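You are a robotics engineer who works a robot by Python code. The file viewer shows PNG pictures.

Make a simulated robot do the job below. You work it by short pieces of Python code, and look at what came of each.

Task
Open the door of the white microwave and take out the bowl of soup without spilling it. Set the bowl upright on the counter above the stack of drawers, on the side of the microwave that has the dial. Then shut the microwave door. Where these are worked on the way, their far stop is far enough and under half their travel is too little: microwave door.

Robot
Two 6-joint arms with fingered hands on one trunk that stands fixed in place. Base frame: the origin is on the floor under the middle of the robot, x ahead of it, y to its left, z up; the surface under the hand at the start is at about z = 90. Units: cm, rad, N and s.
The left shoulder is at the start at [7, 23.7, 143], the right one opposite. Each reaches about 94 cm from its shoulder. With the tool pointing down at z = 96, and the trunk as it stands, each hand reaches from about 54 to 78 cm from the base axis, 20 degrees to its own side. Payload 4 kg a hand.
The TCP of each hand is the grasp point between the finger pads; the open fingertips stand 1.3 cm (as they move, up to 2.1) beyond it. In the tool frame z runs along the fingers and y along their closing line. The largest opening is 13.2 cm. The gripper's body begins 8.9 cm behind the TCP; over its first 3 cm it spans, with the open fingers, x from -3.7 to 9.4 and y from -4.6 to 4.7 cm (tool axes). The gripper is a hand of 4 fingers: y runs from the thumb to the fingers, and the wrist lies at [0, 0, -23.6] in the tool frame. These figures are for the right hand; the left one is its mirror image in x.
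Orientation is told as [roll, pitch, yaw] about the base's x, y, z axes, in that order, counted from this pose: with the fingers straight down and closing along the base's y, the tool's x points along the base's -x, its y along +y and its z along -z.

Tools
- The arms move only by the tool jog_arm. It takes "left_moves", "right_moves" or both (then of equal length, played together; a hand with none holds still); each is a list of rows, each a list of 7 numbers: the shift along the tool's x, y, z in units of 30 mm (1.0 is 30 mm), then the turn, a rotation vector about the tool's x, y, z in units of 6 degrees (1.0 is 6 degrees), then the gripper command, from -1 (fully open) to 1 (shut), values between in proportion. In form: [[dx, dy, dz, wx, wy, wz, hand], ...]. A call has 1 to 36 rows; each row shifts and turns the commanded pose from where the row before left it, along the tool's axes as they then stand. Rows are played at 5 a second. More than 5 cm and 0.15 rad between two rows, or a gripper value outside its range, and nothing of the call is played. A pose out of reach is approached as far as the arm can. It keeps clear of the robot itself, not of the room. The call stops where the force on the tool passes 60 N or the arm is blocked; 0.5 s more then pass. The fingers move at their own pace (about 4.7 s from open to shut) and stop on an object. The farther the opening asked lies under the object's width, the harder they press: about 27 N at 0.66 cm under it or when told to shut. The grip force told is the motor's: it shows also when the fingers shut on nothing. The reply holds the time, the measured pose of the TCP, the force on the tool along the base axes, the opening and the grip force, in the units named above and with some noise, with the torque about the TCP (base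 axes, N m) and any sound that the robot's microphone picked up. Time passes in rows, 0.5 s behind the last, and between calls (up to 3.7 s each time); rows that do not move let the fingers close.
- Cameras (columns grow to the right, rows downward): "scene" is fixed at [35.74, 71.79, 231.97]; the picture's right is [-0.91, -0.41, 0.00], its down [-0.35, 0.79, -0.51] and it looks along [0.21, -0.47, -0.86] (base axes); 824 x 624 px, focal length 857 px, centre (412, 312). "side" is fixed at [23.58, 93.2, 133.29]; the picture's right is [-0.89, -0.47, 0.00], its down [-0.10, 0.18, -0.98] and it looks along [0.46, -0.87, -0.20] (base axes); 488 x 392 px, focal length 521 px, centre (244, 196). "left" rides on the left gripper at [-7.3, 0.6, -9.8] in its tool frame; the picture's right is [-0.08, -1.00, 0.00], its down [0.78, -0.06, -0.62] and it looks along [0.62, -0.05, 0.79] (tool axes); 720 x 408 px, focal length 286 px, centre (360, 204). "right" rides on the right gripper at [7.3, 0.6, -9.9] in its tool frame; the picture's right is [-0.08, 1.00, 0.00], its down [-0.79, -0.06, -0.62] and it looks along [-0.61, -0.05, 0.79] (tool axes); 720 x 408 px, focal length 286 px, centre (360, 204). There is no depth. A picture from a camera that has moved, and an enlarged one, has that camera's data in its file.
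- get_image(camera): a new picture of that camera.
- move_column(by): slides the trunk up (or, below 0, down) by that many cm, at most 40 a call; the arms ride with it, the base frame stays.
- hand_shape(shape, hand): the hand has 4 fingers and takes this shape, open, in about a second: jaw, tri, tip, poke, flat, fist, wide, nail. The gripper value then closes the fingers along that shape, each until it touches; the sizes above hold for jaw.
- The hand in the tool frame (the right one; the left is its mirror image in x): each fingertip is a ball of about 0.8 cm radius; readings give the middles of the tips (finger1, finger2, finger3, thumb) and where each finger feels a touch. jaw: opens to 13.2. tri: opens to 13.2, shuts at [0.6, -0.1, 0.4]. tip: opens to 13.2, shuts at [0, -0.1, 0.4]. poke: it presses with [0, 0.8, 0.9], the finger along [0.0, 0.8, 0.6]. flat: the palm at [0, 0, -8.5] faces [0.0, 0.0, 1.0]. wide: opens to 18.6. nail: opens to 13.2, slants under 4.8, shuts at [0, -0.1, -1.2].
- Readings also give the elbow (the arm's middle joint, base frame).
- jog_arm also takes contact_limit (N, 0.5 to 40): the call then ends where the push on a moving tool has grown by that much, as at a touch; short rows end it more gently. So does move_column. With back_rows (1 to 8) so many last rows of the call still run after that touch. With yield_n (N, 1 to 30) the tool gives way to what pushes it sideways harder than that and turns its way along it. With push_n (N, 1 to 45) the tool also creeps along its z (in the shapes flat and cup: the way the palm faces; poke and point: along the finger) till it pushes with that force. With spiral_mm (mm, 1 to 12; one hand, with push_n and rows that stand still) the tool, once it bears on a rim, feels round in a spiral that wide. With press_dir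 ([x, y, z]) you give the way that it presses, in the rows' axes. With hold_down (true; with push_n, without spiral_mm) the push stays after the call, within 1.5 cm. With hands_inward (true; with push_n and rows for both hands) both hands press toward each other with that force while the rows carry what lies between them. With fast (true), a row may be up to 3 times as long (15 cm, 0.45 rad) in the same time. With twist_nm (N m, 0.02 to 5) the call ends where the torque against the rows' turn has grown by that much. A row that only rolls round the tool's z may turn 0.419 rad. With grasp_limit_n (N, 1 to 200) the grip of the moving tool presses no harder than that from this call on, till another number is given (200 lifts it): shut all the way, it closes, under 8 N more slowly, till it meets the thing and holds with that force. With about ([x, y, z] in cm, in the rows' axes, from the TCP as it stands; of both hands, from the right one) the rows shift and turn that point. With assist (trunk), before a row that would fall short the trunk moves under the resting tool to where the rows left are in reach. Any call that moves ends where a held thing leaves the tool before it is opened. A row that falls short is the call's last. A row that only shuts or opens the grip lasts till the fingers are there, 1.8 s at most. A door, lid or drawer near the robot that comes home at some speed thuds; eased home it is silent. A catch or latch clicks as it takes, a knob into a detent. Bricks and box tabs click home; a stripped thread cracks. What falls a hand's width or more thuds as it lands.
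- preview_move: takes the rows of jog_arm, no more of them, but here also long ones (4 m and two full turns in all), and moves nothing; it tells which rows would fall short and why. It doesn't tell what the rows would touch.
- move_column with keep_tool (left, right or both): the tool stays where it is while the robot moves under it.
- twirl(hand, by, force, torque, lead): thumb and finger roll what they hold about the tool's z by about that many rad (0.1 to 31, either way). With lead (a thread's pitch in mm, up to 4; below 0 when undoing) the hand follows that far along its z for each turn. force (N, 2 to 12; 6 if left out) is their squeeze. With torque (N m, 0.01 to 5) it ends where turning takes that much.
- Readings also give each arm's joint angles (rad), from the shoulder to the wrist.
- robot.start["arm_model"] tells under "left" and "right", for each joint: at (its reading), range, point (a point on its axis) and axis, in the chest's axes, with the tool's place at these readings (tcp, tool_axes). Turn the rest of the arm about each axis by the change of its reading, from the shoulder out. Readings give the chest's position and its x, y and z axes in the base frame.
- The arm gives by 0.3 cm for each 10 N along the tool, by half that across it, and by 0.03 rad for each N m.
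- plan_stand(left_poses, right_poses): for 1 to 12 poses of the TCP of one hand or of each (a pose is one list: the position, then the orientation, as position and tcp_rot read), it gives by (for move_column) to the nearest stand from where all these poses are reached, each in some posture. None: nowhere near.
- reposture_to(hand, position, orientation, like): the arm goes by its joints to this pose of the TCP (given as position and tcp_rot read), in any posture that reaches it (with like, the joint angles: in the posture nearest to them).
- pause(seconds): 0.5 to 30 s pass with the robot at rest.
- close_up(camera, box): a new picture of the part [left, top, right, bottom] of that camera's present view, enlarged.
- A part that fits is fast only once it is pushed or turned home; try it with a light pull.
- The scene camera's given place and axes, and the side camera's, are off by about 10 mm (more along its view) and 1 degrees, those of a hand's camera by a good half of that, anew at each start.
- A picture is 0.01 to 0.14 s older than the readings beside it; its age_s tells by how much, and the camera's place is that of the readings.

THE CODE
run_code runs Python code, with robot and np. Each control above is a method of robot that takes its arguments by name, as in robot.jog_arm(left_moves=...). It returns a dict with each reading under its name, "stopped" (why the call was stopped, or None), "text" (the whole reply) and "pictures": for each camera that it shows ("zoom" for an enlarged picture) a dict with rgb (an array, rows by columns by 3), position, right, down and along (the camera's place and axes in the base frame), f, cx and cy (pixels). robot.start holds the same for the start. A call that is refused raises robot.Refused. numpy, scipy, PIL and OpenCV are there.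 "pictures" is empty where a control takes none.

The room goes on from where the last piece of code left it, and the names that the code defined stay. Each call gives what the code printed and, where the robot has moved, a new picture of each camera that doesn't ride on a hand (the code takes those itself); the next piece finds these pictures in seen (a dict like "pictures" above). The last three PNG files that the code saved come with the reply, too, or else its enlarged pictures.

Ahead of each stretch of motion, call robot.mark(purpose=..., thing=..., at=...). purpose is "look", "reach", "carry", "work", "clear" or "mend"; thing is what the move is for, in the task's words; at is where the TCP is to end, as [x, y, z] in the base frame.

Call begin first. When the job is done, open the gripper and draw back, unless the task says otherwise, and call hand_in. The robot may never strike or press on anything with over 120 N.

Request:
begin()

```text
The code runs in /workdir/runs/start0.
time_s: 0.0
left_position: [69.9, 23.72, 111.1]
left_tcp_rot: [-0.001, 0.001, 0.001]
left_force: [-0.4, 0.4, 0.4]
left_ft_torque: [-0.03, 0.01, 0.0]
left_grip_width: 13.2
left_gripper_force: 0.1
left_shape: jaw
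left_fingertips: [[-2.34, 7.45, 0.53], [0.05, 7.37, 0.57], [2.25, 7.36, 0.55], [0.1, -7.6, 0.48]]
left_joint angles: [0.92, 0.0, 0.0, 1.07, 0.0, -1.99, 1.571]
left_elbow: [37.47, 23.64, 123.54]
right_position: [66.04, -45.21, 111.16]
right_tcp_rot: [-0.001, 0.001, 0.0]
right_force: [-0.8, 0.4, 0.3]
right_ft_torque: [0.01, 0.04, 0.0]
right_grip_width: 13.19
right_gripper_force: 0.1
right_shape: jaw
right_fingertips: [[2.29, 7.4, 0.63], [0.01, 7.37, 0.44], [-2.26, 7.4, 0.42], [0.02, -7.47, 0.41]]
right_joint angles: [0.876, 0.403, 0.0, 1.07, 0.276, -1.972, -1.777]
right_elbow: [34.42, -37.73, 124.26]
trunk travel left (down, up): [-91.2, 2.8]
chest position: [-0.01, 0.01, 142.94]
chest axes: [[1.0, 0.0, -0.0004], [0.0, 1.0, 0.0], [0.0004, 0.0, 1.0]]
at 0 s; pictures: scene, side
```

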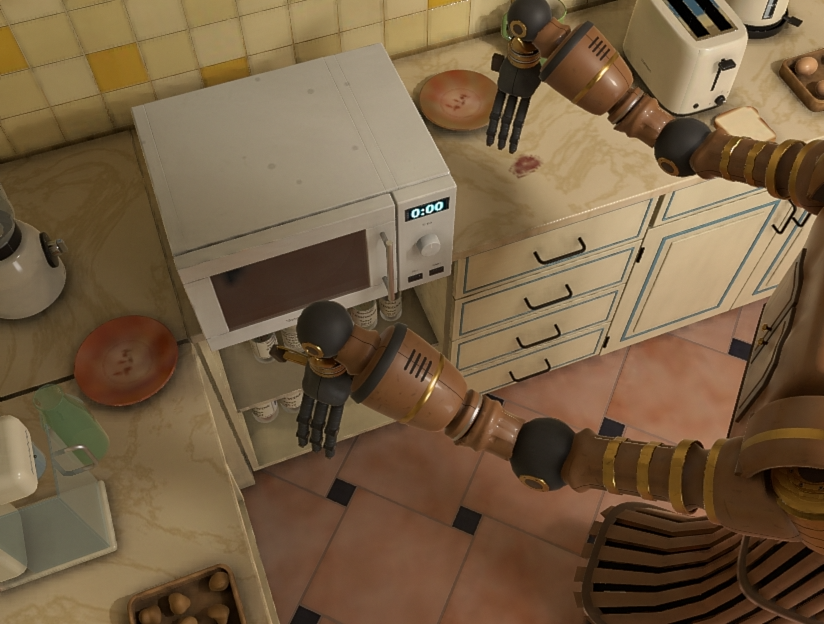

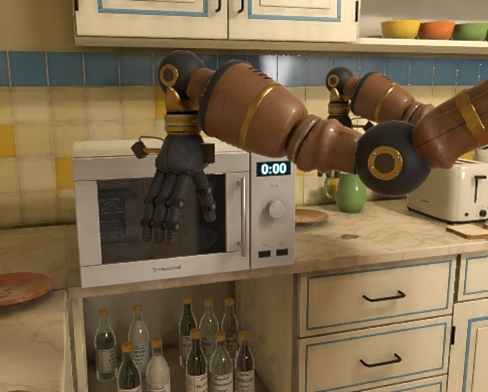

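```python
from PIL import Image
import json
print(robot.start.keys())
print(json.dumps(robot.start['arm_model'],default=lambda o:np.array(o).tolist()))
P={}
for c in ['scene','side','left','right']:
    r=robot.get_image(camera=c)
    p=r['pictures'][c]; P[c]=p
    print(c,{k:v for k,v in p.items() if k!='rgb'})
    Image.fromarray(p['rgb']).save(f'{c}0.png')
```

```text
dict_keys(['stopped', 'text', 'time_s', 'left_position', 'left_tcp_rot', 'left_force', 'left_ft_torque', 'left_grip_width', 'left_gripper_force', 'left_shape', 'left_fingertips', 'left_joint angles', 'left_elbow', 'right_position', 'right_tcp_rot', 'right_force', 'right_ft_torque', 'right_grip_width', 'right_gripper_force', 'right_shape', 'right_fingertips', 'right_joint angles', 'right_elbow', 'trunk travel left (down, up)', 'chest position', 'chest axes', 'pictures', 'arm_model'])
{"left": {"at": [0.91944, 0.0, 0.0, 1.07041, -0.00017, -1.98985, 1.57062], "range": [[-1.15192, 2.96706], [-0.40143, 2.56563], [0.0, 0.0], [0.03491, 2.51327], [-2.86234, 2.86234], [-2.00713, 2.00713], [-3.00197, 3.00197]], "point": [[6.94, 16.38, 0.03], [6.94, 23.68, 0.03], [15.5, 23.68, -6.49], [37.35, 23.67, -19.2], [48.61, 23.67, -17.6], [69.82, 23.67, -8.14], [69.82, 23.67, -13.64]], "axis": [[0.0, -1.0, 0.0], [0.6059, 0.0, 0.7955], [0.0, 0.0, 0.0], [0.0, -1.0, 0.0001], [-0.9133, 0.0, -0.4072], [0.0, -1.0, -0.0001], [-0.0005, -0.0001, 1.0]], "slides": [false, false, false, false, false, false, false], "tcp": [69.83, 23.68, -31.78], "tool_axes": [[-1.0, 0.0002, -0.0005], [0.0002, 1.0, 0.0001], [0.0005, 0.0001, -1.0]]}, "right": {"at": [0.87563, 0.40282, 0.0, 1.06936, 0.27611, -1.9717, -1.77709], "range": [[-1.15192, 2.96706], [-0.40143, 2.56563], [0.0, 0.0], [0.03491, 2.51327], [-2.86234, 2.86234], [-2.00713, 2.00713], [-3.00197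, 3.00197]], "point": [[6.94, -16.37, 0.03], [6.94, -23.67, 0.03], [14.54, -27.88, -6.3], [34.27, -37.72, -18.67], [45.1, -40.86, -17.17], [66.03, -45.23, -8.1], [66.03, -45.23, -13.6]], "axis": [[0.0, -1.0, 0.0], [-0.6402, 0.0, -0.7682], [0.0, 0.0, 0.0], [-0.3012, -0.9199, 0.251], [0.9011, -0.1885, 0.3906], [-0.2048, -0.9788, 0.0001], [0.0004, -0.0002, -1.0]], "slides": [false, false, false, false, false, false, false], "tcp": [66.04, -45.24, -31.74], "tool_axes": [[-1.0, -0.0001, -0.0004], [-0.0001, 1.0, -0.0002], [0.0004, -0.0002, -1.0]]}}
scene {'position': array([ 35.74,  71.79, 231.97]), 'right': array([-0.9142, -0.4053,  0.    ]), 'down': array([-0.3485,  0.786 , -0.5107]), 'along': array([ 0.207 , -0.4669, -0.8597]), 'f': 857.2, 'cx': 412.0, 'cy': 312.0, 'age_s': 0.131}
side {'position': array([ 23.58,  93.2 , 133.29]), 'right': array([-0.8852, -0.4653,  0.    ]), 'down': array([-0.095 ,  0.1807, -0.9789]), 'along': array([ 0.4555, -0.8665, -0.2042]), 'f': 520.8, 'cx': 244.0, 'cy': 196.0, 'age_s': 0.114}
left {'position': array([ 77.26,  24.13, 121.04]), 'right': array([ 0.077 , -0.997 , -0.0012]), 'down': array([-0.7843, -0.0613,  0.6174]), 'along': array([-0.6157, -0.0465, -0.7866]), 'f': 285.9, 'cx': 360.0, 'cy': 204.0, 'age_s': 0.105}
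right {'position': array([ 58.85, -44.71, 121.03]), 'right': array([ 0.0762,  0.9971, -0.0012]), 'down': array([ 0.7853, -0.0592,  0.6162]), 'along': array([ 0.6144, -0.0479, -0.7876]), 'f': 285.9, 'cx': 360.0, 'cy': 204.0, 'age_s': 0.133}
at 0 s; pictures: side0.png, left0.png, right0.png
```

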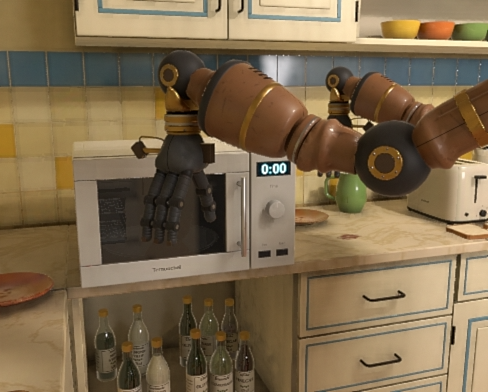

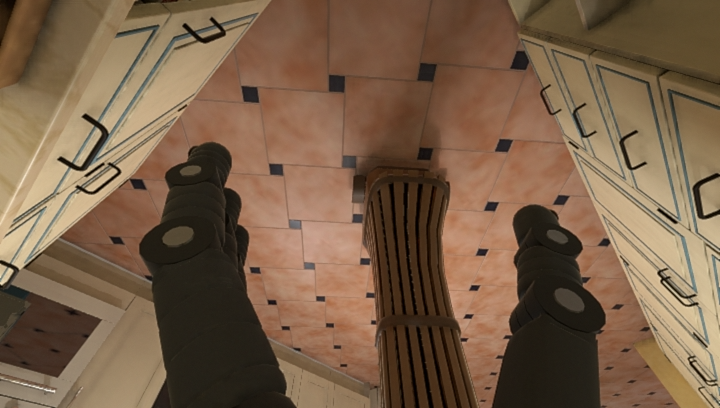

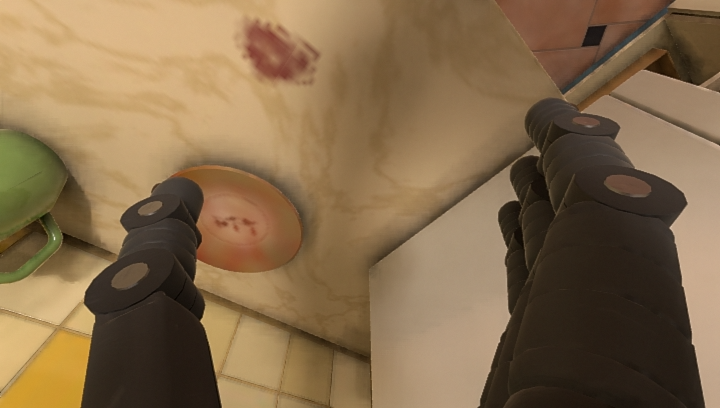

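```python
def zoom(c,box,name):
    r=robot.close_up(camera=c,box=box)
    p=r['pictures']['zoom']
    Image.fromarray(p['rgb']).save(name+'.png')
    print(name,p['rgb'].shape,{k:v for k,v in p.items() if k!='rgb'})
    return p
Z1=zoom('scene',[120,30,480,370],'z1')
Z2=zoom('side',[60,125,320,305],'z2')
Z3=zoom('scene',[340,170,480,330],'z3')
```

```text
z1 (624, 824, 3) {'position': array([ 35.74,  71.79, 231.97]), 'right': array([-0.9142, -0.4053,  0.    ]), 'down': array([-0.3485,  0.786 , -0.5107]), 'along': array([ 0.207 , -0.4669, -0.8597]), 'f': 1573.2, 'cx': 617.6, 'cy': 517.6, 'age_s': 0.131}
z2 (392, 488, 3) {'position': array([ 23.58,  93.2 , 133.29]), 'right': array([-0.8852, -0.4653,  0.    ]), 'down': array([-0.095 ,  0.1807, -0.9789]), 'along': array([ 0.4555, -0.8665, -0.2042]), 'f': 977.5, 'cx': 345.4, 'cy': 160.3, 'age_s': 0.114}
z3 (624, 824, 3) {'position': array([ 35.74,  71.79, 231.97]), 'right': array([-0.9142, -0.4053,  0.    ]), 'down': array([-0.3485,  0.786 , -0.5107]), 'along': array([ 0.207 , -0.4669, -0.8597]), 'f': 3343.1, 'cx': 419.8, 'cy': 553.8, 'age_s': 0.131}
at 0 s; pictures: z1.png, z2.png, z3.png
```

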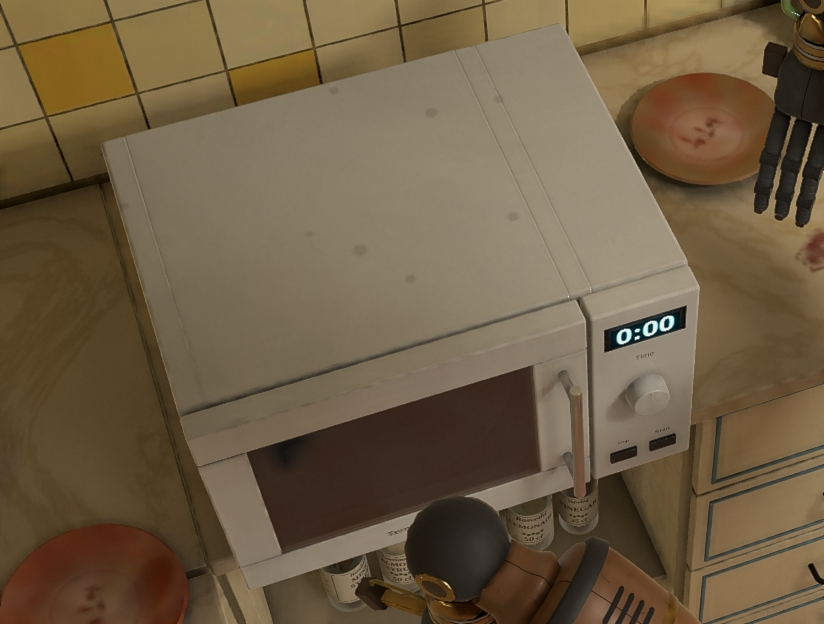

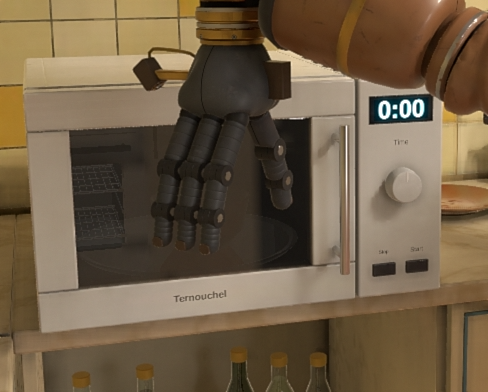

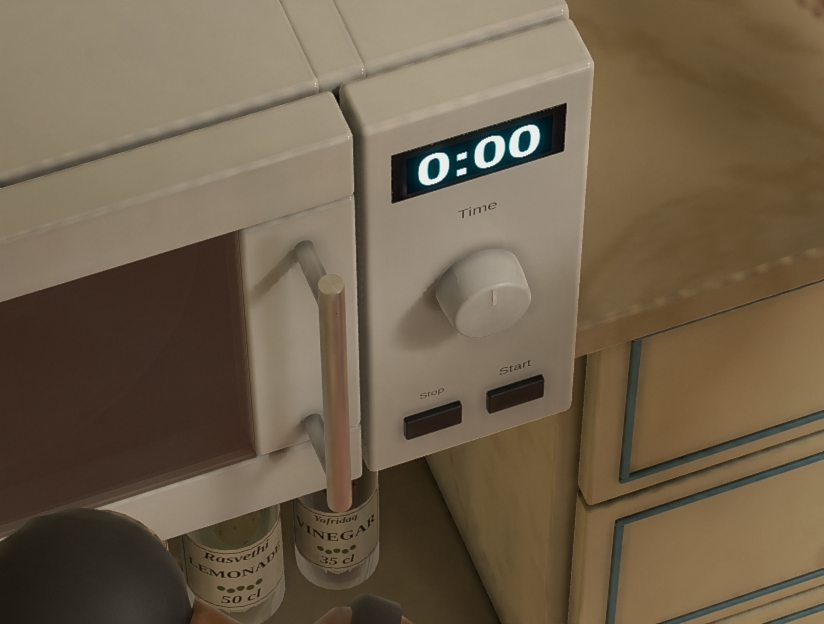

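```python
Z4=zoom('side',[215,150,315,280],'z4')
Z5=zoom('side',[60,130,230,295],'z5')
Z6=zoom('scene',[260,290,400,470],'z6')
```

```text
z4 (392, 488, 3) {'position': array([ 23.58,  93.2 , 133.29]), 'right': array([-0.8852, -0.4653,  0.    ]), 'down': array([-0.095 ,  0.1807, -0.9789]), 'along': array([ 0.4555, -0.8665, -0.2042]), 'f': 1570.4, 'cx': 180.7, 'cy': 138.7, 'age_s': 0.114}
z5 (392, 488, 3) {'position': array([ 23.58,  93.2 , 133.29]), 'right': array([-0.8852, -0.4653,  0.    ]), 'down': array([-0.095 ,  0.1807, -0.9789]), 'along': array([ 0.4555, -0.8665, -0.2042]), 'f': 1237.3, 'cx': 479.2, 'cy': 156.8, 'age_s': 0.114}
z6 (624, 824, 3) {'position': array([ 35.74,  71.79, 231.97]), 'right': array([-0.9142, -0.4053,  0.    ]), 'down': array([-0.3485,  0.786 , -0.5107]), 'along': array([ 0.207 , -0.4669, -0.8597]), 'f': 2971.7, 'cx': 696.3, 'cy': 76.3, 'age_s': 0.131}
at 0 s; pictures: z4.png, z5.png, z6.png
```

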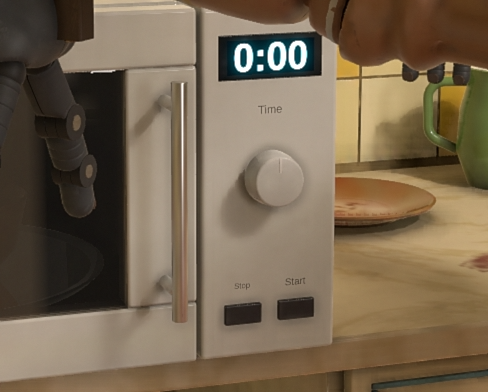

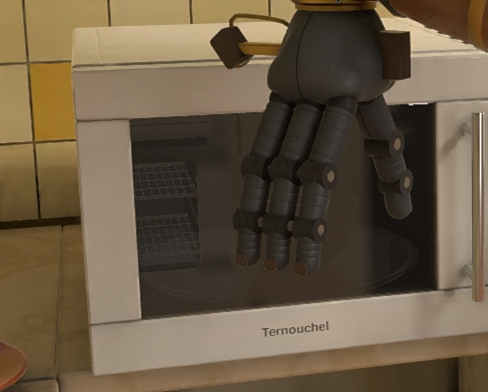

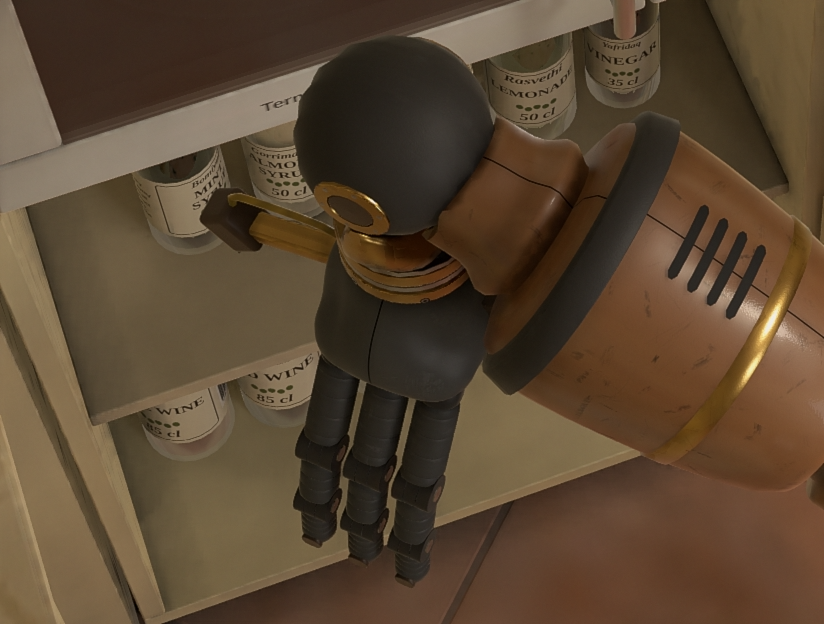

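```python
np.set_printoptions(precision=2,suppress=True,linewidth=150)
from scipy.spatial.transform import Rotation as Rot
def ray(p,u,v):
    d=np.array(p['along'])+(u-p['cx'])/p['f']*np.array(p['right'])+(v-p['cy'])/p['f']*np.array(p['down'])
    return np.array(p['position'],float),d/np.linalg.norm(d)
def tri(*obs):
    A=np.zeros((3,3));b=np.zeros(3);R=[]
    for p,u,v in obs:
        o,d=ray(p,u,v);M=np.eye(3)-np.outer(d,d);A+=M;b+=M@o;R.append((o,M))
    x=np.linalg.solve(A,b)
    return x,[round(float(np.linalg.norm(M@(x-o))),2) for o,M in R]
def onz(p,u,v,z):
    o,d=ray(p,u,v);return o+d*(z-o[2])/d[2]
def proj(p,x):
    d=np.array(x,float)-p['position'];z=d@p['along']
    return np.array([p['cx']+p['f']*(d@p['right'])/z,p['cy']+p['f']*(d@p['down'])/z])
print('handle top',tri((Z3,331,284),(Z4,178.5,83)))
print('handle bot',tri((Z3,340,505),(Z4,180,321)))
print('dial',tri((Z3,493,309),(Z4,280,181)))
print('stop',tri((Z3,433,422),(Z4,244,315)))
print('start',tri((Z3,515,396),(Z4,297,309)))
print('panel BR',tri((Z3,571,408),(Z4,332,344)))
print('panel BL',tri((Z3,372,471),(Z4,202,358)))
print('door BL',tri((Z1,249,590),(Z5,94,376)))
print('door TL front',tri((Z1,187,441),(Z5,73,72)))
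print('back TL',tri((Z1,103,143),(Z5,74,28)))
print('win TL',tri((Z1,247,453),(Z5,130,120)))
print('win BR',tri((Z3,256,457),(Z4,127,306)))
print('post top',tri((Z3,304,250),(Z4,164,102)))
print('post bot',tri((Z3,312,423),(Z4,165,284)))
for t in robot.start['left_fingertips']:
    w=np.array(robot.start['left_position'])+np.array([-t[0],t[1],-t[2]])
    print(w,proj(Z6,w),proj(Z5,w))
for t in robot.start['right_fingertips']:
    w=np.array(robot.start['right_position'])+np.array([-t[0],t[1],-t[2]])
    print(w,proj(Z1,w),proj(Z4,w),proj(P['right'],w))
```

```text
handle top (array([ 73.36,  -2.33, 114.79]), [0.55, 0.55])
handle bot (array([73.04, -1.84, 97.65]), [0.49, 0.49])
dial (array([ 68.55,  -9.09, 106.9 ]), [0.55, 0.55])
stop (array([71.23, -8.65, 96.39]), [0.48, 0.48])
start (array([ 68.19, -11.6 ,  96.47]), [0.49, 0.49])
panel BR (array([ 66.2 , -14.03,  93.27]), [0.56, 0.56])
panel BL (array([73.67, -6.67, 93.23]), [0.54, 0.54])
door BL (array([99.81, 19.13, 92.84]), [0.34, 0.34])
door TL front (array([100.05,  18.86, 119.28]), [0.41, 0.41])
back TL (array([126.19,  -7.35, 119.29]), [0.7, 0.7])
win TL (array([ 96.96,  15.81, 115.04]), [0.45, 0.45])
win BR (array([77.75, -2.51, 97.87]), [0.52, 0.52])
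post top (array([ 75.81,  -4.74, 112.84]), [0.54, 0.54])
post bot (array([75.69, -4.53, 99.29]), [0.5, 0.5])
[ 72.24  31.17 110.57] [312.49 470.25] [260.91 255.24]
[ 69.85  31.09 110.53] [361.75 489.53] [291.63 260.41]
[ 67.65  31.08 110.55] [406.61 508.13] [320.   264.68]
[ 69.8   16.12 110.62] [510.8 213.6] [411.65 208.61]
[ 63.75 -37.81 110.53] [801.02 187.23] [473.    78.75] [549.71 124.87]
[ 66.03 -37.84 110.72] [780.49 178.99] [447.93  74.53] [533.6  177.73]
[ 68.3  -37.81 110.74] [759.79 172.36] [423.05  72.39] [520.26 218.15]
[ 66.02 -52.68 110.75] [830.03  83.9 ] [497.31  51.71] [196.05 198.85]
at 0 s; pictures: none, as the robot has not moved
```

```python
from scipy.optimize import least_squares
Z7=zoom('scene',[470,60,560,170],'z7')
Z8=zoom('side',[325,120,405,200],'z8')
Z9=zoom('side',[135,185,225,255],'z9')
```

```text
z7 (624, 824, 3) {'position': array([ 35.74,  71.79, 231.97]), 'right': array([-0.91, -0.41,  0.  ]), 'down': array([-0.35,  0.79, -0.51]), 'along': array([ 0.21, -0.47, -0.86]), 'f': 4862.7, 'cx': -172.3, 'cy': 1429.5, 'age_s': 0.131}
z8 (392, 488, 3) {'position': array([ 23.58,  93.2 , 133.29]), 'right': array([-0.89, -0.47,  0.  ]), 'down': array([-0.1 ,  0.18, -0.98]), 'along': array([ 0.46, -0.87, -0.2 ]), 'f': 2551.9, 'cx': -348.9, 'cy': 372.4, 'age_s': 0.114}
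z9 (392, 488, 3) {'position': array([ 23.58,  93.2 , 133.29]), 'right': array([-0.89, -0.47,  0.  ]), 'down': array([-0.1 ,  0.18, -0.98]), 'along': array([ 0.46, -0.87, -0.2 ]), 'f': 2823.9, 'cx': 591.0, 'cy': 65.9, 'age_s': 0.114}
at 0 s; pictures: z7.png, z8.png, z9.png
```

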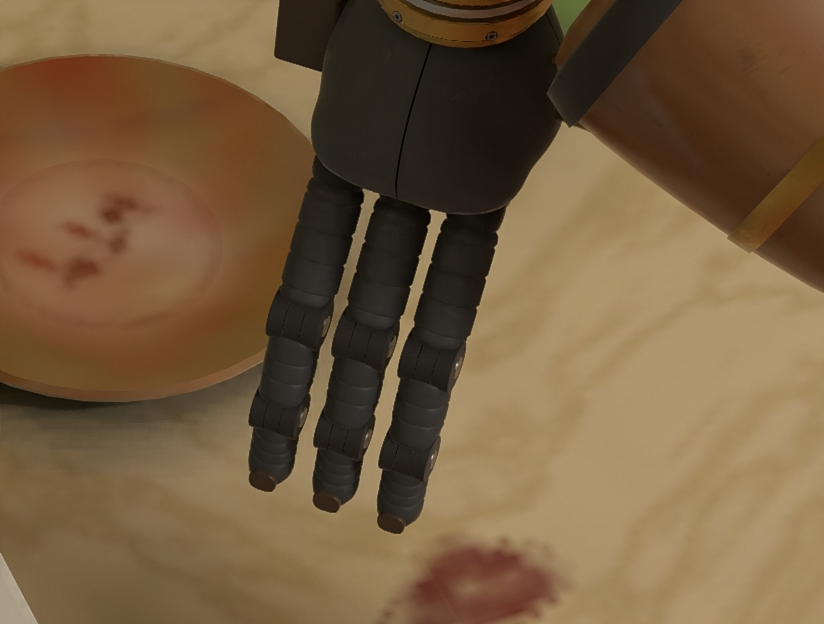

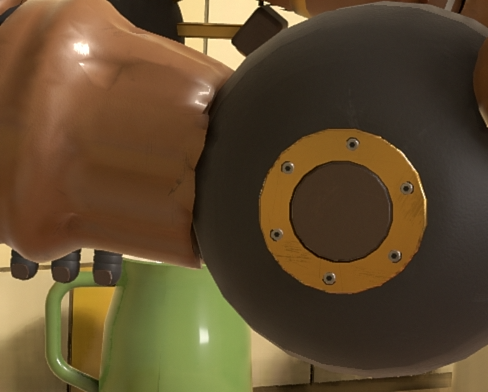

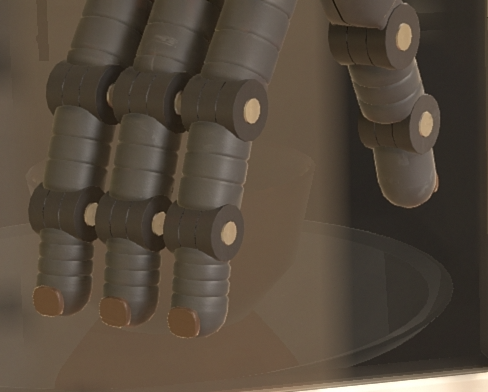

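```python
L0=np.array([69.85,23.7,111.13]);R0=np.array([66.04,-45.22,111.18])
known=[ # cam, pic, u, v, xyz
('scene',Z6,318,529,L0+[2.3,7.4,-.5]),('scene',Z6,365,548,L0+[0,7.4,-.5]),('scene',Z6,411,568,L0+[-2.3,7.4,-.5]),
('scene',Z7,271,465,R0+[2.3,7.4,-.5]),('scene',Z7,335,486,R0+[0,7.4,-.5]),('scene',Z7,400,506,R0+[-2.3,7.4,-.5]),
('scene',Z6,396,136,L0+[0,0,23.6]),
('scene',P['scene'],543,455,np.array([37.4,23.66,123.65])),
('scene',P['scene'],684,146,np.array([34.35,-37.73,124.26])),
('side',Z9,63,290,L0+[2.3,7.4,-.5]),('side',Z9,130,300,L0+[0,7.4,-.5]),('side',Z9,198,310,L0+[-2.3,7.4,-.5]),('side',Z9,408,181,L0+[0,-7.6,-.4]),
('side',Z8,25,266,R0+[2.3,7.4,-.5]),('side',Z8,66,269,R0+[0,7.4,-.5]),('side',Z8,108,272,R0+[-2.3,7.4,-.5]),
('side',Z8,383,190,np.array([37.4,23.66,123.65])),
]
ties={'htop':((Z3,331,284),(Z4,178.5,83)),'hbot':((Z3,340,505),(Z4,180,321)),'dial':((Z3,493,309),(Z4,280,181)),
'stop':((Z3,433,422),(Z4,244,315)),'start':((Z3,515,396),(Z4,297,309)),'pBR':((Z3,571,408),(Z4,332,344)),'pBL':((Z3,372,471),(Z4,202,358)),
'dBL':((Z1,249,590),(Z5,94,376)),'dTL':((Z1,187,441),(Z5,73,72)),'bTL':((Z1,103,143),(Z5,74,28)),'wTL':((Z1,247,453),(Z5,130,120)),'wBR':((Z3,256,457),(Z4,127,306)),
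'ptop':((Z3,304,250),(Z4,164,102)),'pbot':((Z3,312,423),(Z4,165,284))}
def corr(p,x):
    q=dict(p);Rm=Rot.from_rotvec(x[3:6]).as_matrix()
    q['position']=np.array(p['position'])+x[:3]
    for k in('right','down','along'):q[k]=Rm@np.array(p[k])
    return q
def res(x):
    X={'scene':x[:6],'side':x[6:12]};r=[]
    for c in X: r+=list(X[c][:3]/1.0)+list(X[c][3:]/0.017)
    for c,p,u,v,w in known:
        o,d=ray(corr(p,X[c]),u,v);e=w-o;r+=list((e-d*(e@d))/0.15)
    for k,(a,b) in ties.items():
        o1,d1=ray(corr(a[0],X['scene']),*a[1:]);o2,d2=ray(corr(b[0],X['side']),*b[1:])
        n=np.cross(d1,d2);n/=np.linalg.norm(n);r.append((o1-o2)@n/0.2)
    return np.array(r)
s=least_squares(res,np.zeros(12));CX={'scene':s.x[:6],'side':s.x[6:]}
print(np.round(s.x,4).tolist(),s.fun)
def SC(p):return corr(p,CX['scene'])
def SD(p):return corr(p,CX['side'])
T={}
for k,(a,b) in ties.items():
    T[k],e=tri((SC(a[0]),*a[1:]),(SD(b[0]),*b[1:]));print(k,T[k],e)
```

```text
[-0.4987, -0.3802, 0.8373, -0.0126, -0.0107, 0.0027, 0.1548, -0.9158, -0.8349, -0.0026, -0.0082, -0.0076] [-0.5  -0.38  0.84 -0.74 -0.63  0.16  0.15 -0.92 -0.83 -0.16 -0.48 -0.45  0.06 -0.37  0.14  0.17 -0.09  0.08  0.01 -0.2   0.07  0.09 -0.12  0.13
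  0.09 -0.17  0.17  0.14 -0.    0.04  1.    0.85 -0.06 -1.32 -0.98  0.4  -0.63  0.84 -0.84 -0.06 -0.04 -0.04 -0.02  0.   -0.04 -0.09 -0.03 -0.11
 -0.06 -0.04  0.02  0.11  0.03  0.02  0.11  0.02  0.07  0.23  0.06  0.1   0.13  0.04 -0.15  0.39  0.12  0.13 -0.43 -0.52  0.07  0.32 -0.41 -0.36
  0.59  0.11  0.28  0.22 -0.02]
htop [ 74.82  -6.21 114.09] [0.04, 0.04]
hbot [74.75 -6.01 96.36] [0.01, 0.01]
dial [ 70.   -13.33 105.9 ] [0.01, 0.01]
stop [ 72.91 -13.08  95.05] [0.04, 0.04]
start [ 69.78 -16.13  95.1 ] [0.05, 0.05]
pBR [ 67.78 -18.71  91.75] [0.01, 0.01]
pBL [ 75.47 -11.09  91.79] [0.03, 0.03]
dBL [102.25  15.59  91.68] [0.04, 0.04]
dTL [102.05  15.69 118.96] [0.04, 0.04]
bTL [128.97 -11.42 119.24] [0.06, 0.06]
wTL [ 98.96  12.5  114.57] [0.01, 0.01]
wBR [79.58 -6.69 96.65] [0.03, 0.03]
ptop [ 77.37  -8.74 112.11] [0.02, 0.02]
pbot [77.45 -8.76 98.1 ] [0.0, 0.0]
at 0 s; pictures: none, as the robot has not moved
```

```python
import cv2
def zoomavg(c,box,n=4):
    a=[]
    for i in range(n):
        p=robot.close_up(camera=c,box=box)['pictures']['zoom'];a.append(p['rgb'].astype(float))
    p=dict(p);p['avg']=np.mean(a,0);return p
def enh(p,name,lo,hi,sc=2):
    a=np.clip((p.get('avg',p['rgb']).astype(float)-lo)/(hi-lo),0,1)*255
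    Image.fromarray(cv2.resize(a.astype(np.uint8),None,fx=sc,fy=sc,interpolation=cv2.INTER_CUBIC)).save(name+'.png')
Z10=zoomavg('side',[120,185,230,270]);enh(Z10,'z10',30,130)
Z11=zoomavg('scene',[205,220,380,340]);print(np.percentile(Z11['avg'][250:350,300:600],[1,50,99],axis=(0,1)))
m=np.median(Z11['avg'][250:350,300:600],axis=(0,1));enh(Z11,'z11',m-15,m+15,1)
print({k:v for k,v in Z10.items() if k in('f','cx','cy')},{k:v for k,v in Z11.items() if k in('f','cx','cy')})
```

```text
[[55.75 38.75 28.5 ]
 [59.25 42.25 31.75]
 [61.75 44.5  34.  ]]
{'f': 2310.4, 'cx': 550.1, 'cy': 56.3} {'f': 4036.2, 'cx': 974.7, 'cy': 462.7}
at 0 s; pictures: z10.png, z11.png
```

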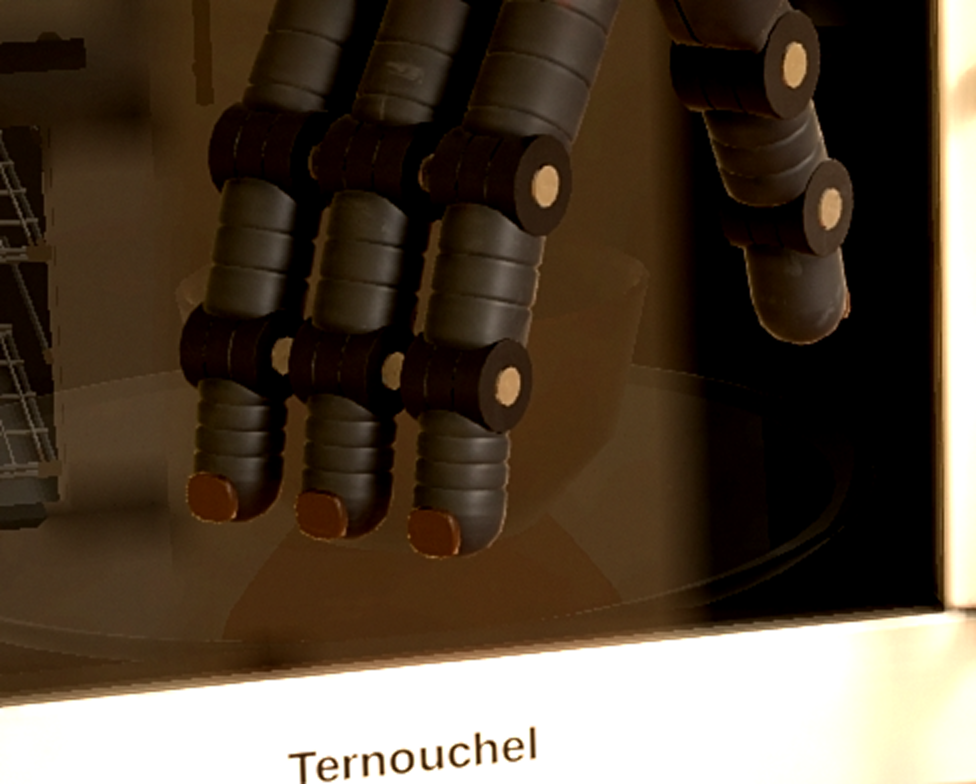

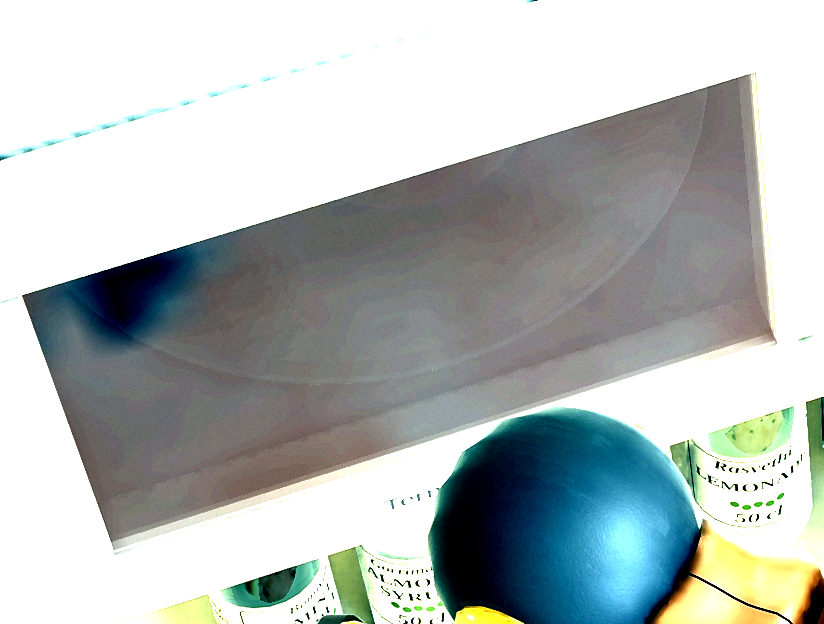

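```python
U=np.array([1,1,0])/2**.5;N=np.array([-1,1,0])/2**.5
def un(x):return np.array([x@U,x@N,x[2]])
def xyz(u,n,z):return u*U+n*N+[0,0,z]
o,d=ray(SD(Z10),206.7,141.5)
for t in (122,126,130,134,138):
    x=o+d*t;print(t,x,un(x),236.5/2310*t*(d@Z10['along'])**2)
print('turntable',[un(onz(SC(Z11),u,v,95.5)) for u,v in [(707,95),(690,190),(600,280),(450,365),(320,383),(150,345)]])
print('rim',[un(onz(SC(Z11),u,v,102)) for u,v in [(335,200),(400,205),(470,185),(520,145)]])
S=SC(P['scene'])
print('left counter edge',[un(onz(S,u,v,90)) for u,v in [(190,343),(268,622)]])
print('left plate',[un(onz(S,u,v,92)) for u,v in [(75,365),(178,352),(128,315),(122,406)]])
print('right plate',[un(onz(S,u,v,92)) for u,v in [(419,100),(458,70),(460,130)]])
print('right counter edge',[un(onz(S,u,v,90)) for u,v in [(453,252),(560,220),(660,189)]])
print('stain',un(onz(S,526,165,90)))
print('toaster',[un(onz(S,u,v,90)) for u,v in [(625,62),(680,118),(730,100)]])
print('drawers',[un(onz(S,u,v,86)) for u,v in [(454,262),(660,197)]])
print('bottle etc',[un(onz(S,u,v,z)) for u,v,z in [(90,440,90),(45,392,110),(117,548,90),(105,482,100),(65,265,95),(230,568,94)]])
print('stain tri',tri((S,526,165),(P['right'],277,50)))
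print('plate tri',tri((SC(Z7),95,240),(P['right'],236,224)))
```

```text
122 [ 93.62  -3.68 104.31] [ 63.6  -68.8  104.31] 12.231388125757183
126 [ 95.91  -6.82 103.38] [ 62.99 -72.64 103.38] 12.632417244634468
130 [ 98.2   -9.97 102.46] [ 62.39 -76.49 102.46] 13.03344636351175
134 [100.49 -13.11 101.54] [ 61.78 -80.33 101.54] 13.434475482389036
138 [102.78 -16.26 100.62] [ 61.18 -84.17 100.62] 13.83550460126632
turntable [array([ 49.84, -74.77,  95.5 ]), array([ 52.1 , -70.36,  95.5 ]), array([ 57.02, -67.4 ,  95.5 ]), array([ 64.  , -65.63,  95.5 ]), array([ 69.17, -66.7 ,  95.5 ]), array([ 75.12, -70.97,  95.5 ])]
rim [array([ 66.51, -70.44, 102.  ]), array([ 64.17, -69.28, 102.  ]), array([ 61.29, -69.21, 102.  ]), array([ 58.84, -70.37, 102.  ])]
left counter edge [array([ 86.8 , -65.59,  90.  ]), array([ 86.96, -10.64,  90.  ])]
left plate [array([107.74, -67.4 ,  92.  ]), array([ 89.19, -63.21,  92.  ]), array([ 96.38, -74.72,  92.  ]), array([101.16, -55.87,  92.  ])]
right plate [array([  23.31, -107.98,   92.  ]), array([  11.32, -113.73,   92.  ]), array([ 18.17, -96.09,  92.  ])]
right counter edge [array([ 31.65, -67.22,  90.  ]), array([  7.63, -66.76,  90.  ]), array([-16.02, -66.57,  90.  ])]
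stain [  7.88 -83.06  90.  ]
toaster [array([ -27.68, -103.82,   90.  ]), array([-30.59, -83.18,  90.  ]), array([-44.18, -83.97,  90.  ])]
drawers [array([ 31.2 , -67.38,  86.  ]), array([-17.46, -67.16,  86.  ])]
bottle etc [array([108.18, -52.39,  90.  ]), array([108.88, -52.33, 110.  ]), array([107.32, -31.21,  90.  ]), array([104.88, -38.68, 100.  ]), array([105.23, -88.46,  95.  ]), array([ 90.05, -19.86,  94.  ])]
stain tri (array([ 63.93, -53.16,  89.98]), [0.38, 0.38])
plate tri (array([ 84.79, -64.42,  90.55]), [0.13, 0.13])
at 0 s; pictures: none, as the robot has not moved
```

```python
from scipy.spatial.transform import Slerp
AM=robot.start['arm_model']
RB=np.diag([-1.,1,-1])
def rpy2R(r):return Rot.from_euler('xyz',r).as_matrix()@RB
def R2rpy(R):return Rot.from_matrix(R@RB.T).as_euler('xyz')
def fk(h,q,cz):
    m=AM[h];R=np.eye(3);t=np.zeros(3);pts=[]
    for i in range(7):
        p=np.array(m['point'][i]);a=np.array(m['axis'][i],float);pts.append(R@p+t+[0,0,cz])
        if i==2:continue
        Ri=Rot.from_rotvec(a/np.linalg.norm(a)*(q[i]-m['at'][i])).as_matrix()
        t=t+R@(p-Ri@p);R=R@Ri
    return R@np.array(m['tcp'])+t+[0,0,cz],R@np.array(m['tool_axes']).T,pts
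IDX=[0,1,3,4,5,6]
def ik(h,p,R,cz,q0):
    rg=np.array(AM[h]['range'])[IDX]
    def f(x):
        q=np.zeros(7);q[IDX]=x;a,b,_=fk(h,q,cz)
        return np.r_[a-p,25*Rot.from_matrix(b@R.T).as_rotvec()]
    lo=rg[:,0].copy();lo[2]=0.18
    s=least_squares(f,np.clip(np.array(q0)[IDX],lo+1e-3,rg[:,1]-1e-3),bounds=(lo,rg[:,1]))
    q=np.zeros(7);q[IDX]=s.x;return q,np.linalg.norm(s.fun)
def HR(h,yaw,down=0,roll=0):
    # hand pointing along yaw (deg), pitched down, camera on top
    y,d=np.radians([yaw,down]);z=np.array([np.cos(y)*np.cos(d),np.sin(y)*np.cos(d),-np.sin(d)])
    up=np.array([np.cos(y)*np.sin(d),np.sin(y)*np.sin(d),np.cos(d)])
    x=up if h=='right' else -up
    return np.c_[x,np.cross(z,x),z]@Rot.from_rotvec([0,0,np.radians(roll)]).as_matrix()
HINGE=np.array([83.0,-63.0]);HAND=np.array([48.55,-57.2])
def doorpt(th,pt=None,z=105):
    pt=HAND if pt is None else np.array(pt)
    r=pt-HINGE;c,s=np.cos(np.radians(th)),np.sin(np.radians(th))
    w=HINGE+[c*r[0]+s*r[1],-s*r[0]+c*r[1]];return xyz(w[0],w[1],z)
for cz in (143,105):
    q=robot.start['left_joint angles']
    for th,yaw in [(0,-40),(15,-48),(30,-56),(45,-64),(60,-70),(70,-70),(80,-55),(90,-42)]:
        q,e=ik('left',doorpt(th),HR('left',yaw),cz,q);print(cz,th,doorpt(th),q,round(e,2),fk('left',q,cz)[2][3])
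for yaw in(-10,-15,-20):
  for q0 in ([1.3,-.2,0,.5,-1,-.6,2.5],[1.3,-.2,0,.5,1,-.6,.5]):
    q,e=ik('right',np.array([96.5,-9,101]),HR('right',yaw,0),102,q0);print(yaw,q,e)
```

```text
143 0 [ 74.78  -6.12 105.  ] [ 0.41 -0.26  0.    1.01  1.54 -0.57 -0.25] 0.0 [ 23.63  14.43 112.53]
143 15 [ 70.5    1.94 105.  ] [ 0.31 -0.08  0.    1.21  1.54 -0.81 -0.07] 0.0 [ 20.76  20.73 109.94]
143 30 [ 68.46  10.83 105.  ] [ 0.33  0.13  0.    1.17  1.74 -1.03 -0.08] 0.0 [ 21.43  28.32 110.43]
143 45 [ 68.79  19.94 105.  ] [ 0.5   0.29  0.    0.85  1.88 -1.32 -0.2 ] 0.0 [ 26.24  34.01 114.48]
143 60 [ 71.46  28.66 105.  ] [ 0.88  0.38  0.    0.18  1.8  -1.58 -0.46] 2.18 [ 34.62  37.06 124.33]
143 70 [ 74.47  33.96 105.  ] [ 0.9   0.44  0.    0.18  1.8  -1.54 -0.43] 5.38 [ 34.41  38.81 125.4 ]
143 80 [ 78.34  38.65 105.  ] [ 0.89  0.46  0.    0.18  1.91 -1.33 -0.43] 5.1 [ 33.97  39.48 125.3 ]
143 90 [ 82.98  42.6  105.  ] [ 0.9   0.45  0.    0.18  2.   -1.1  -0.44] 5.71 [ 34.24  39.26 125.52]
105 0 [ 74.78  -6.12 105.  ] [ 0.73 -0.4   0.    1.65  0.49 -1.04  0.98] 0.43 [31.18  9.67 82.44]
105 15 [ 70.5    1.94 105.  ] [ 0.68 -0.14  0.    1.82  0.82 -1.19  1.04] 0.0 [31.78 18.76 79.47]
105 30 [ 68.46  10.83 105.  ] [ 0.69  0.22  0.    1.79  1.29 -1.18  1.02] 0.0 [31.7  31.33 80.07]
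105 45 [ 68.79  19.94 105.  ] [ 0.76  0.46  0.    1.55  1.71 -1.25  0.79] 0.0 [31.41 39.51 83.92]
105 60 [ 71.46  28.66 105.  ] [ 0.96  0.53  0.    1.12  1.88 -1.5   0.55] 0.0 [33.98 41.88 89.78]
105 70 [ 74.47  33.96 105.  ] [ 1.17  0.54  0.    0.72  1.81 -1.64  0.36] 0.0 [36.52 41.98 95.83]
105 80 [ 78.34  38.65 105.  ] [ 1.13  0.58  0.    0.77  1.76 -1.41  0.39] 0.0 [35.4  43.33 95.11]
105 90 [ 82.98  42.6  105.  ] [ 1.18  0.57  0.    0.69  1.66 -1.22  0.37] 0.0 [35.98 43.07 96.34]
-10 [ 1.26 -0.29  0.    0.58 -1.11 -0.5   2.53] 3.5455965868781005e-14
-10 [ 1.26 -0.29  0.    0.58 -1.11 -0.5   2.53] 6.594322694475528e-14
-15 [ 1.36 -0.31  0.    0.39 -1.35 -0.58  2.8 ] 8.02171422299164e-11
-15 [ 1.36 -0.31  0.    0.39 -1.35 -0.58  2.8 ] 7.288920922510115e-12
-20 [ 1.46 -0.32  0.    0.19 -1.5  -0.66  3.  ] 0.7034753431427909
-20 [ 1.46 -0.32  0.    0.19 -1.5  -0.66  3.  ] 0.7034753431432347
at 0 s; pictures: none, as the robot has not moved
```

```python
last=robot.start
def pose(h,r=None):
    r=r or last;return np.array(r[h+'_position'],float),rpy2R(r[h+'_tcp_rot'])
def rows_from(p0,R0,poses,grips):
    rows=[];p,R=p0,R0
    if np.isscalar(grips):grips=[grips]*len(poses)
    for (p1,R1),g in zip(poses,grips):
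        rows.append([float(v) for v in np.r_[R.T@(p1-p)/3,np.degrees(Rot.from_matrix(R.T@R1).as_rotvec())/6,g]]);p,R=p1,R1
    return rows
def ease(n,a=0.25):
    t=(np.arange(n)+.5)/n;v=np.minimum(1,np.minimum(t,1-t)/a);v=np.sin(v*np.pi/2);return np.cumsum(v)/v.sum()
def slerp(R0,R1,s):return R0@Rot.from_rotvec(s*Rot.from_matrix(R0.T@R1).as_rotvec()).as_matrix()
def show(r,hs=('left','right')):
    print('t',r['time_s'],'stopped',r['stopped'],'chest',r['chest position'])
    for h in hs:
        print(h,{k[len(h)+1:]:v for k,v in r.items() if k.startswith(h+'_')})
    for k,v in r.items():
        if not(k.startswith('left_') or k.startswith('right_') or k in('text','pictures','time_s','stopped','chest position','chest axes','trunk travel left (down, up)')):print(k,v)
def chk(h,poses,cz,q=None,every=3):
    q=last[h+'_joint angles'] if q is None else q
    for i,(p,R) in enumerate(poses):
        q1,e=ik(h,p,R,cz,q)
        if i%every==0 or i==len(poses)-1 or e>.05:print(i,p,q1,'e',round(e,2),'dq',round(np.abs(q1-q).max(),2),'elbow',fk(h,q1,cz)[2][3])
        q=q1
    return q
RL=HR('left',-38);pL=doorpt(0)-8*RL[:,2]
RR=HR('right',32,8);pR=np.array([56,-20,105.])
p0,R0_=pose('left');p1,R1_=pose('right')
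qa=np.array(last['right_joint angles']);qb,e=ik('right',pR,RR,143,[0,0,0,1.5,1,.5,.5]);print(qb,e)
qb2,e=ik('right',pR,RR,143,[0,0,0,1.5,1,-.5,.5]);print(qb2,e)
print(np.degrees(Rot.from_matrix(RR@R1_.T).as_rotvec()))
n=28;S_=ease(n)
PL=[(p0+(pL-p0)*s,slerp(R0_,RL,s)) for s in S_]
PR=[(p1+(pR-p1)*s,slerp(R1_,RR,s)) for s in S_]
ql=chk('left',PL,143);qr=chk('right',PR,143)
for cz in (135,125,115,106):
    ql,e=ik('left',pL,RL,cz,ql);qr,e2=ik('right',pR,RR,cz,qr);print(cz,ql,round(e,2),qr,round(e2,2))
rl=rows_from(p0,R0_,PL,list(np.linspace(-1,.2,n)));rr=rows_from(p1,R1_,PR,-1)
print(robot.preview_move(left_moves=rl,right_moves=rr)['text'])
```

```text
[-0.24  0.31  0.    1.88  1.47 -0.5   0.39] 6.021752132388698e-14
[-0.24  0.31  0.    1.88  1.47 -0.5   0.39] 2.053368866493559e-14
[ 100.54   28.77 -115.77]
0 [ 69.89  23.6  111.07] [ 0.92  0.    0.    1.07  0.   -1.98  1.57] e 0.0 dq 0.01 elbow [ 37.27  23.67 123.67]
3 [ 69.8   21.89 110.65] [ 0.83 -0.02  0.    1.22  0.03 -1.94  1.56] e 0.0 dq 0.06 elbow [ 35.49  23.09 121.14]
6 [ 69.62  18.87 109.91] [ 0.69 -0.05  0.    1.43  0.07 -1.82  1.52] e 0.0 dq 0.07 elbow [ 32.12  21.95 117.38]
9 [ 69.44  15.61 109.11] [ 0.55 -0.09  0.    1.59  0.12 -1.65  1.46] e 0.0 dq 0.06 elbow [ 28.15  20.59 114.13]
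12 [ 69.25  12.35 108.32] [ 0.41 -0.13  0.    1.68  0.18 -1.43  1.37] e 0.0 dq 0.08 elbow [ 24.    19.17 111.67]
15 [ 69.06   9.09 107.52] [ 0.29 -0.16  0.    1.72  0.28 -1.18  1.23] e 0.0 dq 0.09 elbow [ 20.08  17.83 110.05]
18 [ 68.87   5.83 106.72] [ 0.2  -0.19  0.    1.68  0.45 -0.92  1.  ] e 0.0 dq 0.09 elbow [ 17.01  16.75 109.19]
21 [ 68.69   2.58 105.92] [ 0.15 -0.21  0.    1.58  0.78 -0.71  0.63] e 0.0 dq 0.15 elbow [ 15.39  16.04 108.9 ]
24 [ 68.53  -0.13 105.26] [ 0.16 -0.22  0.    1.44  1.2  -0.62  0.15] e 0.0 dq 0.15 elbow [ 15.45  15.69 108.99]
27 [ 68.47  -1.19 105.  ] [ 0.17 -0.23  0.    1.37  1.39 -0.62 -0.05] e 0.0 dq 0.02 elbow [ 15.86  15.61 109.12]
0 [ 65.99 -45.09 111.13] [ 0.88  0.4   0.    1.06  0.28 -1.97 -1.77] e 0.0 dq 0.01 elbow [ 34.28 -37.71 124.33]
3 [ 65.3  -43.36 110.71] [ 0.88  0.42  0.    1.04  0.42 -2.   -1.59] e 0.0 dq 0.08 elbow [ 34.08 -38.26 124.48]
6 [ 64.08 -40.3  109.96] [ 0.83  0.46  0.    1.04  0.69 -2.   -1.27] e 0.0 dq 0.12 elbow [ 32.74 -39.58 123.65]
9 [ 62.77 -37.   109.15] [ 0.71  0.51  0.    1.12  1.01 -1.92 -0.92] e 0.0 dq 0.12 elbow [ 29.7  -41.27 121.44]
12 [ 61.46 -33.7  108.35] [ 0.53  0.57  0.    1.25  1.31 -1.73 -0.59] e 0.0 dq 0.1 elbow [ 25.02 -42.97 118.65]
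15 [ 60.14 -30.41 107.54] [ 0.32  0.61  0.    1.42  1.54 -1.44 -0.32] e 0.0 dq 0.1 elbow [ 19.19 -44.23 116.17]
18 [ 58.83 -27.11 106.74] [ 0.1   0.61  0.    1.59  1.67 -1.11 -0.1 ] e 0.0 dq 0.11 elbow [ 13.12 -44.28 114.2 ]
21 [ 57.52 -23.82 105.93] [-0.08  0.54  0.    1.75  1.67 -0.79  0.11] e 0.0 dq 0.1 elbow [  7.57 -41.98 112.07]
24 [ 56.43 -21.07 105.26] [-0.2   0.39  0.    1.85  1.55 -0.57  0.31] e 0.0 dq 0.06 elbow [  3.42 -37.35 109.95]
27 [ 56. -20. 105.] [-0.24  0.31  0.    1.88  1.47 -0.5   0.39] e 0.0 dq 0.01 elbow [  1.94 -34.76 109.18]
135 [ 0.17 -0.27  0.    1.6   1.06 -0.69  0.3 ] 0.0 [-0.22  0.42  0.    2.09  1.16 -0.53  0.85] 0.0
125 [ 0.23 -0.34  0.    1.8   0.77 -0.85  0.62] 0.0 [-0.12  0.59  0.    2.29  0.9  -0.62  1.36] 0.0
115 [ 0.37 -0.39  0.    1.92  0.57 -1.03  0.84] 0.0 [ 0.09  0.76  0.    2.4   0.84 -0.78  1.71] 0.0
106 [ 0.56 -0.4   0.    1.96  0.46 -1.18  1.02] 0.2 [ 0.37  0.8   0.    2.42  0.93 -1.01  1.85] 0.0
left hand would fall short: row 17, 18, 19, 20, 21, 22, 23, 24, 25, 26, 27 (row 17: the arm would meet the robot's body; short by 1.1 cm and 0.07 rad; the last pose is in reach with the trunk moved by -55.0 cm; with assist the robot looks for a place from which the rows are in reach)
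left fingertips at the last pose, as now bent (base frame): [[73.4, 4.3, 107.3], [73.4, 4.3, 105.0], [73.4, 4.3, 102.7], [64.0, -7.4, 105.0]]
right fingertips at the last pose, as now bent (base frame): [[60.7, -25.9, 107.2], [60.4, -26.1, 104.9], [60.1, -26.2, 102.7], [52.4, -13.5, 104.9]]
at 0 s; pictures: scene, side
```

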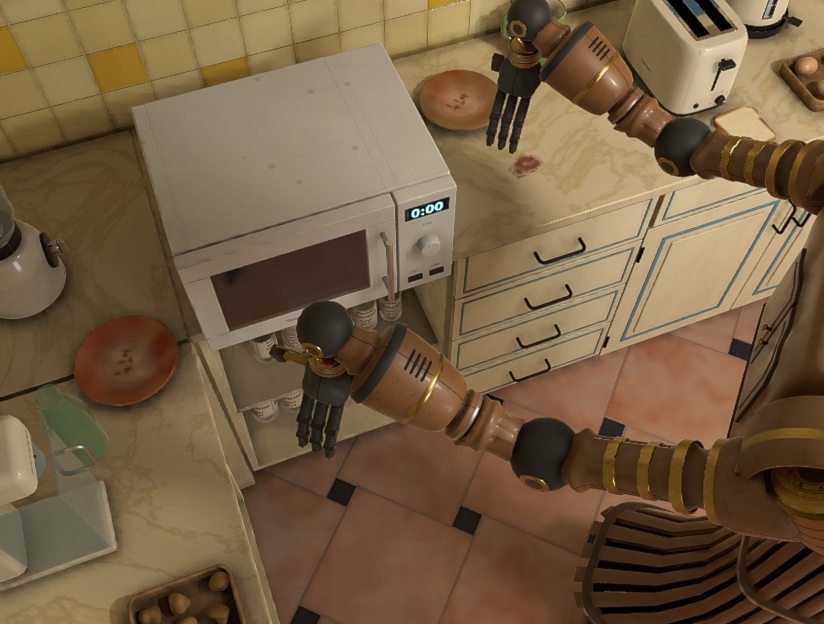

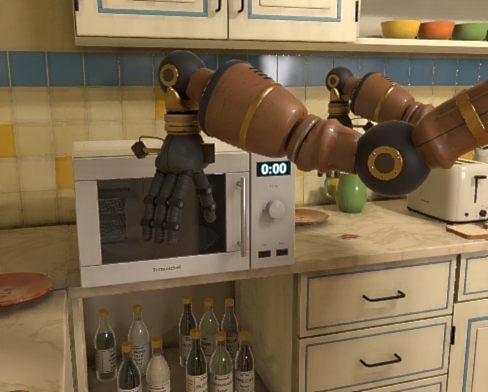

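```python
def stand(h,poses):
    return robot.plan_stand(**{h+'_poses':[[float(v) for v in np.r_[p,R2rpy(R)]] for p,R in poses]})
p,R,_=fk('left',[.5,-.1,0,1.5,.5,-1,1],142.94)
r=stand('left',[(p,R)]);print({k:v for k,v in r.items() if k!='pictures'})
```

```text
{'stopped': None, 'text': 'by: 0.0', 'by': 0.0}
at 0 s; pictures: scene, side
```

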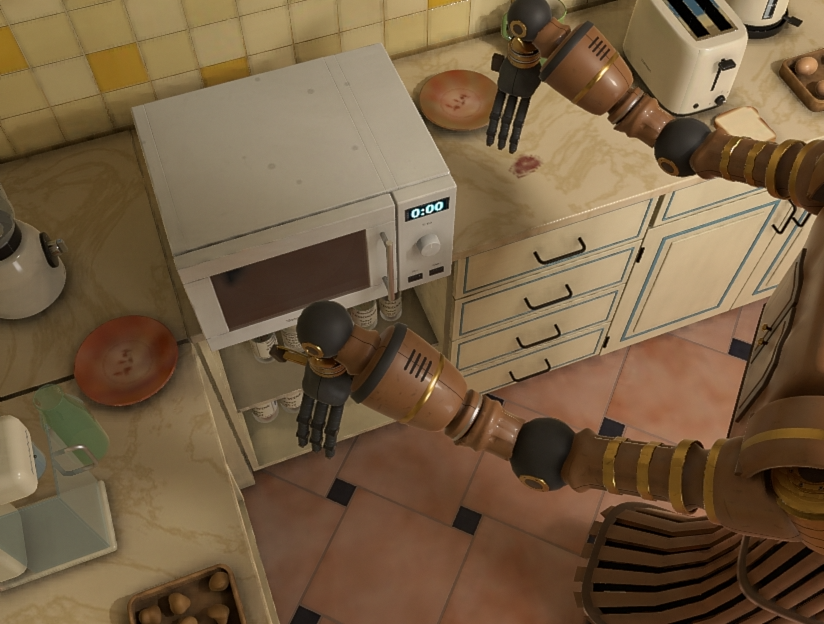

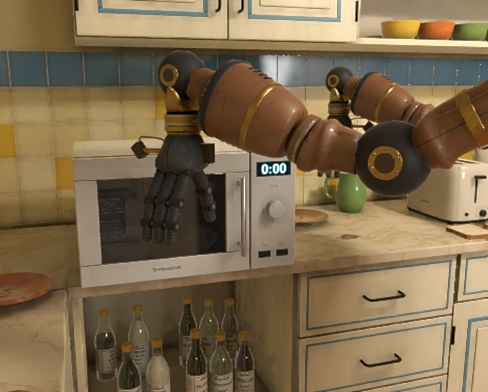

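```python
import time
t0=time.time();LIM={}
for pit in (-.2,0,.2,.4,.6,.8,1.0,1.2,1.4,1.6):
    lo,hi=-.4,.2
    def ok(ro):
        p,R,_=fk('right',[pit,ro,0,1.3,.3,-.8,1],142.94);return stand('right',[(p,R)])['by']==0
    if ok(-.39):hi=-.39
    else:
        for i in range(6):
            m=(lo+hi)/2
            if ok(m):hi=m
            else:lo=m
    LIM[pit]=hi;print(pit,round(hi,3),round(time.time()-t0,1))
```

```text
-0.2 0.2 1.2
0 0.2 2.5
0.2 0.2 3.8
0.4 0.2 5.0
0.6 0.2 6.2
0.8 -0.306 7.6
1.0 -0.344 8.9
1.2 -0.39 9.0
1.4 -0.39 9.2
1.6 -0.39 9.4
at 0 s; pictures: scene, side
```

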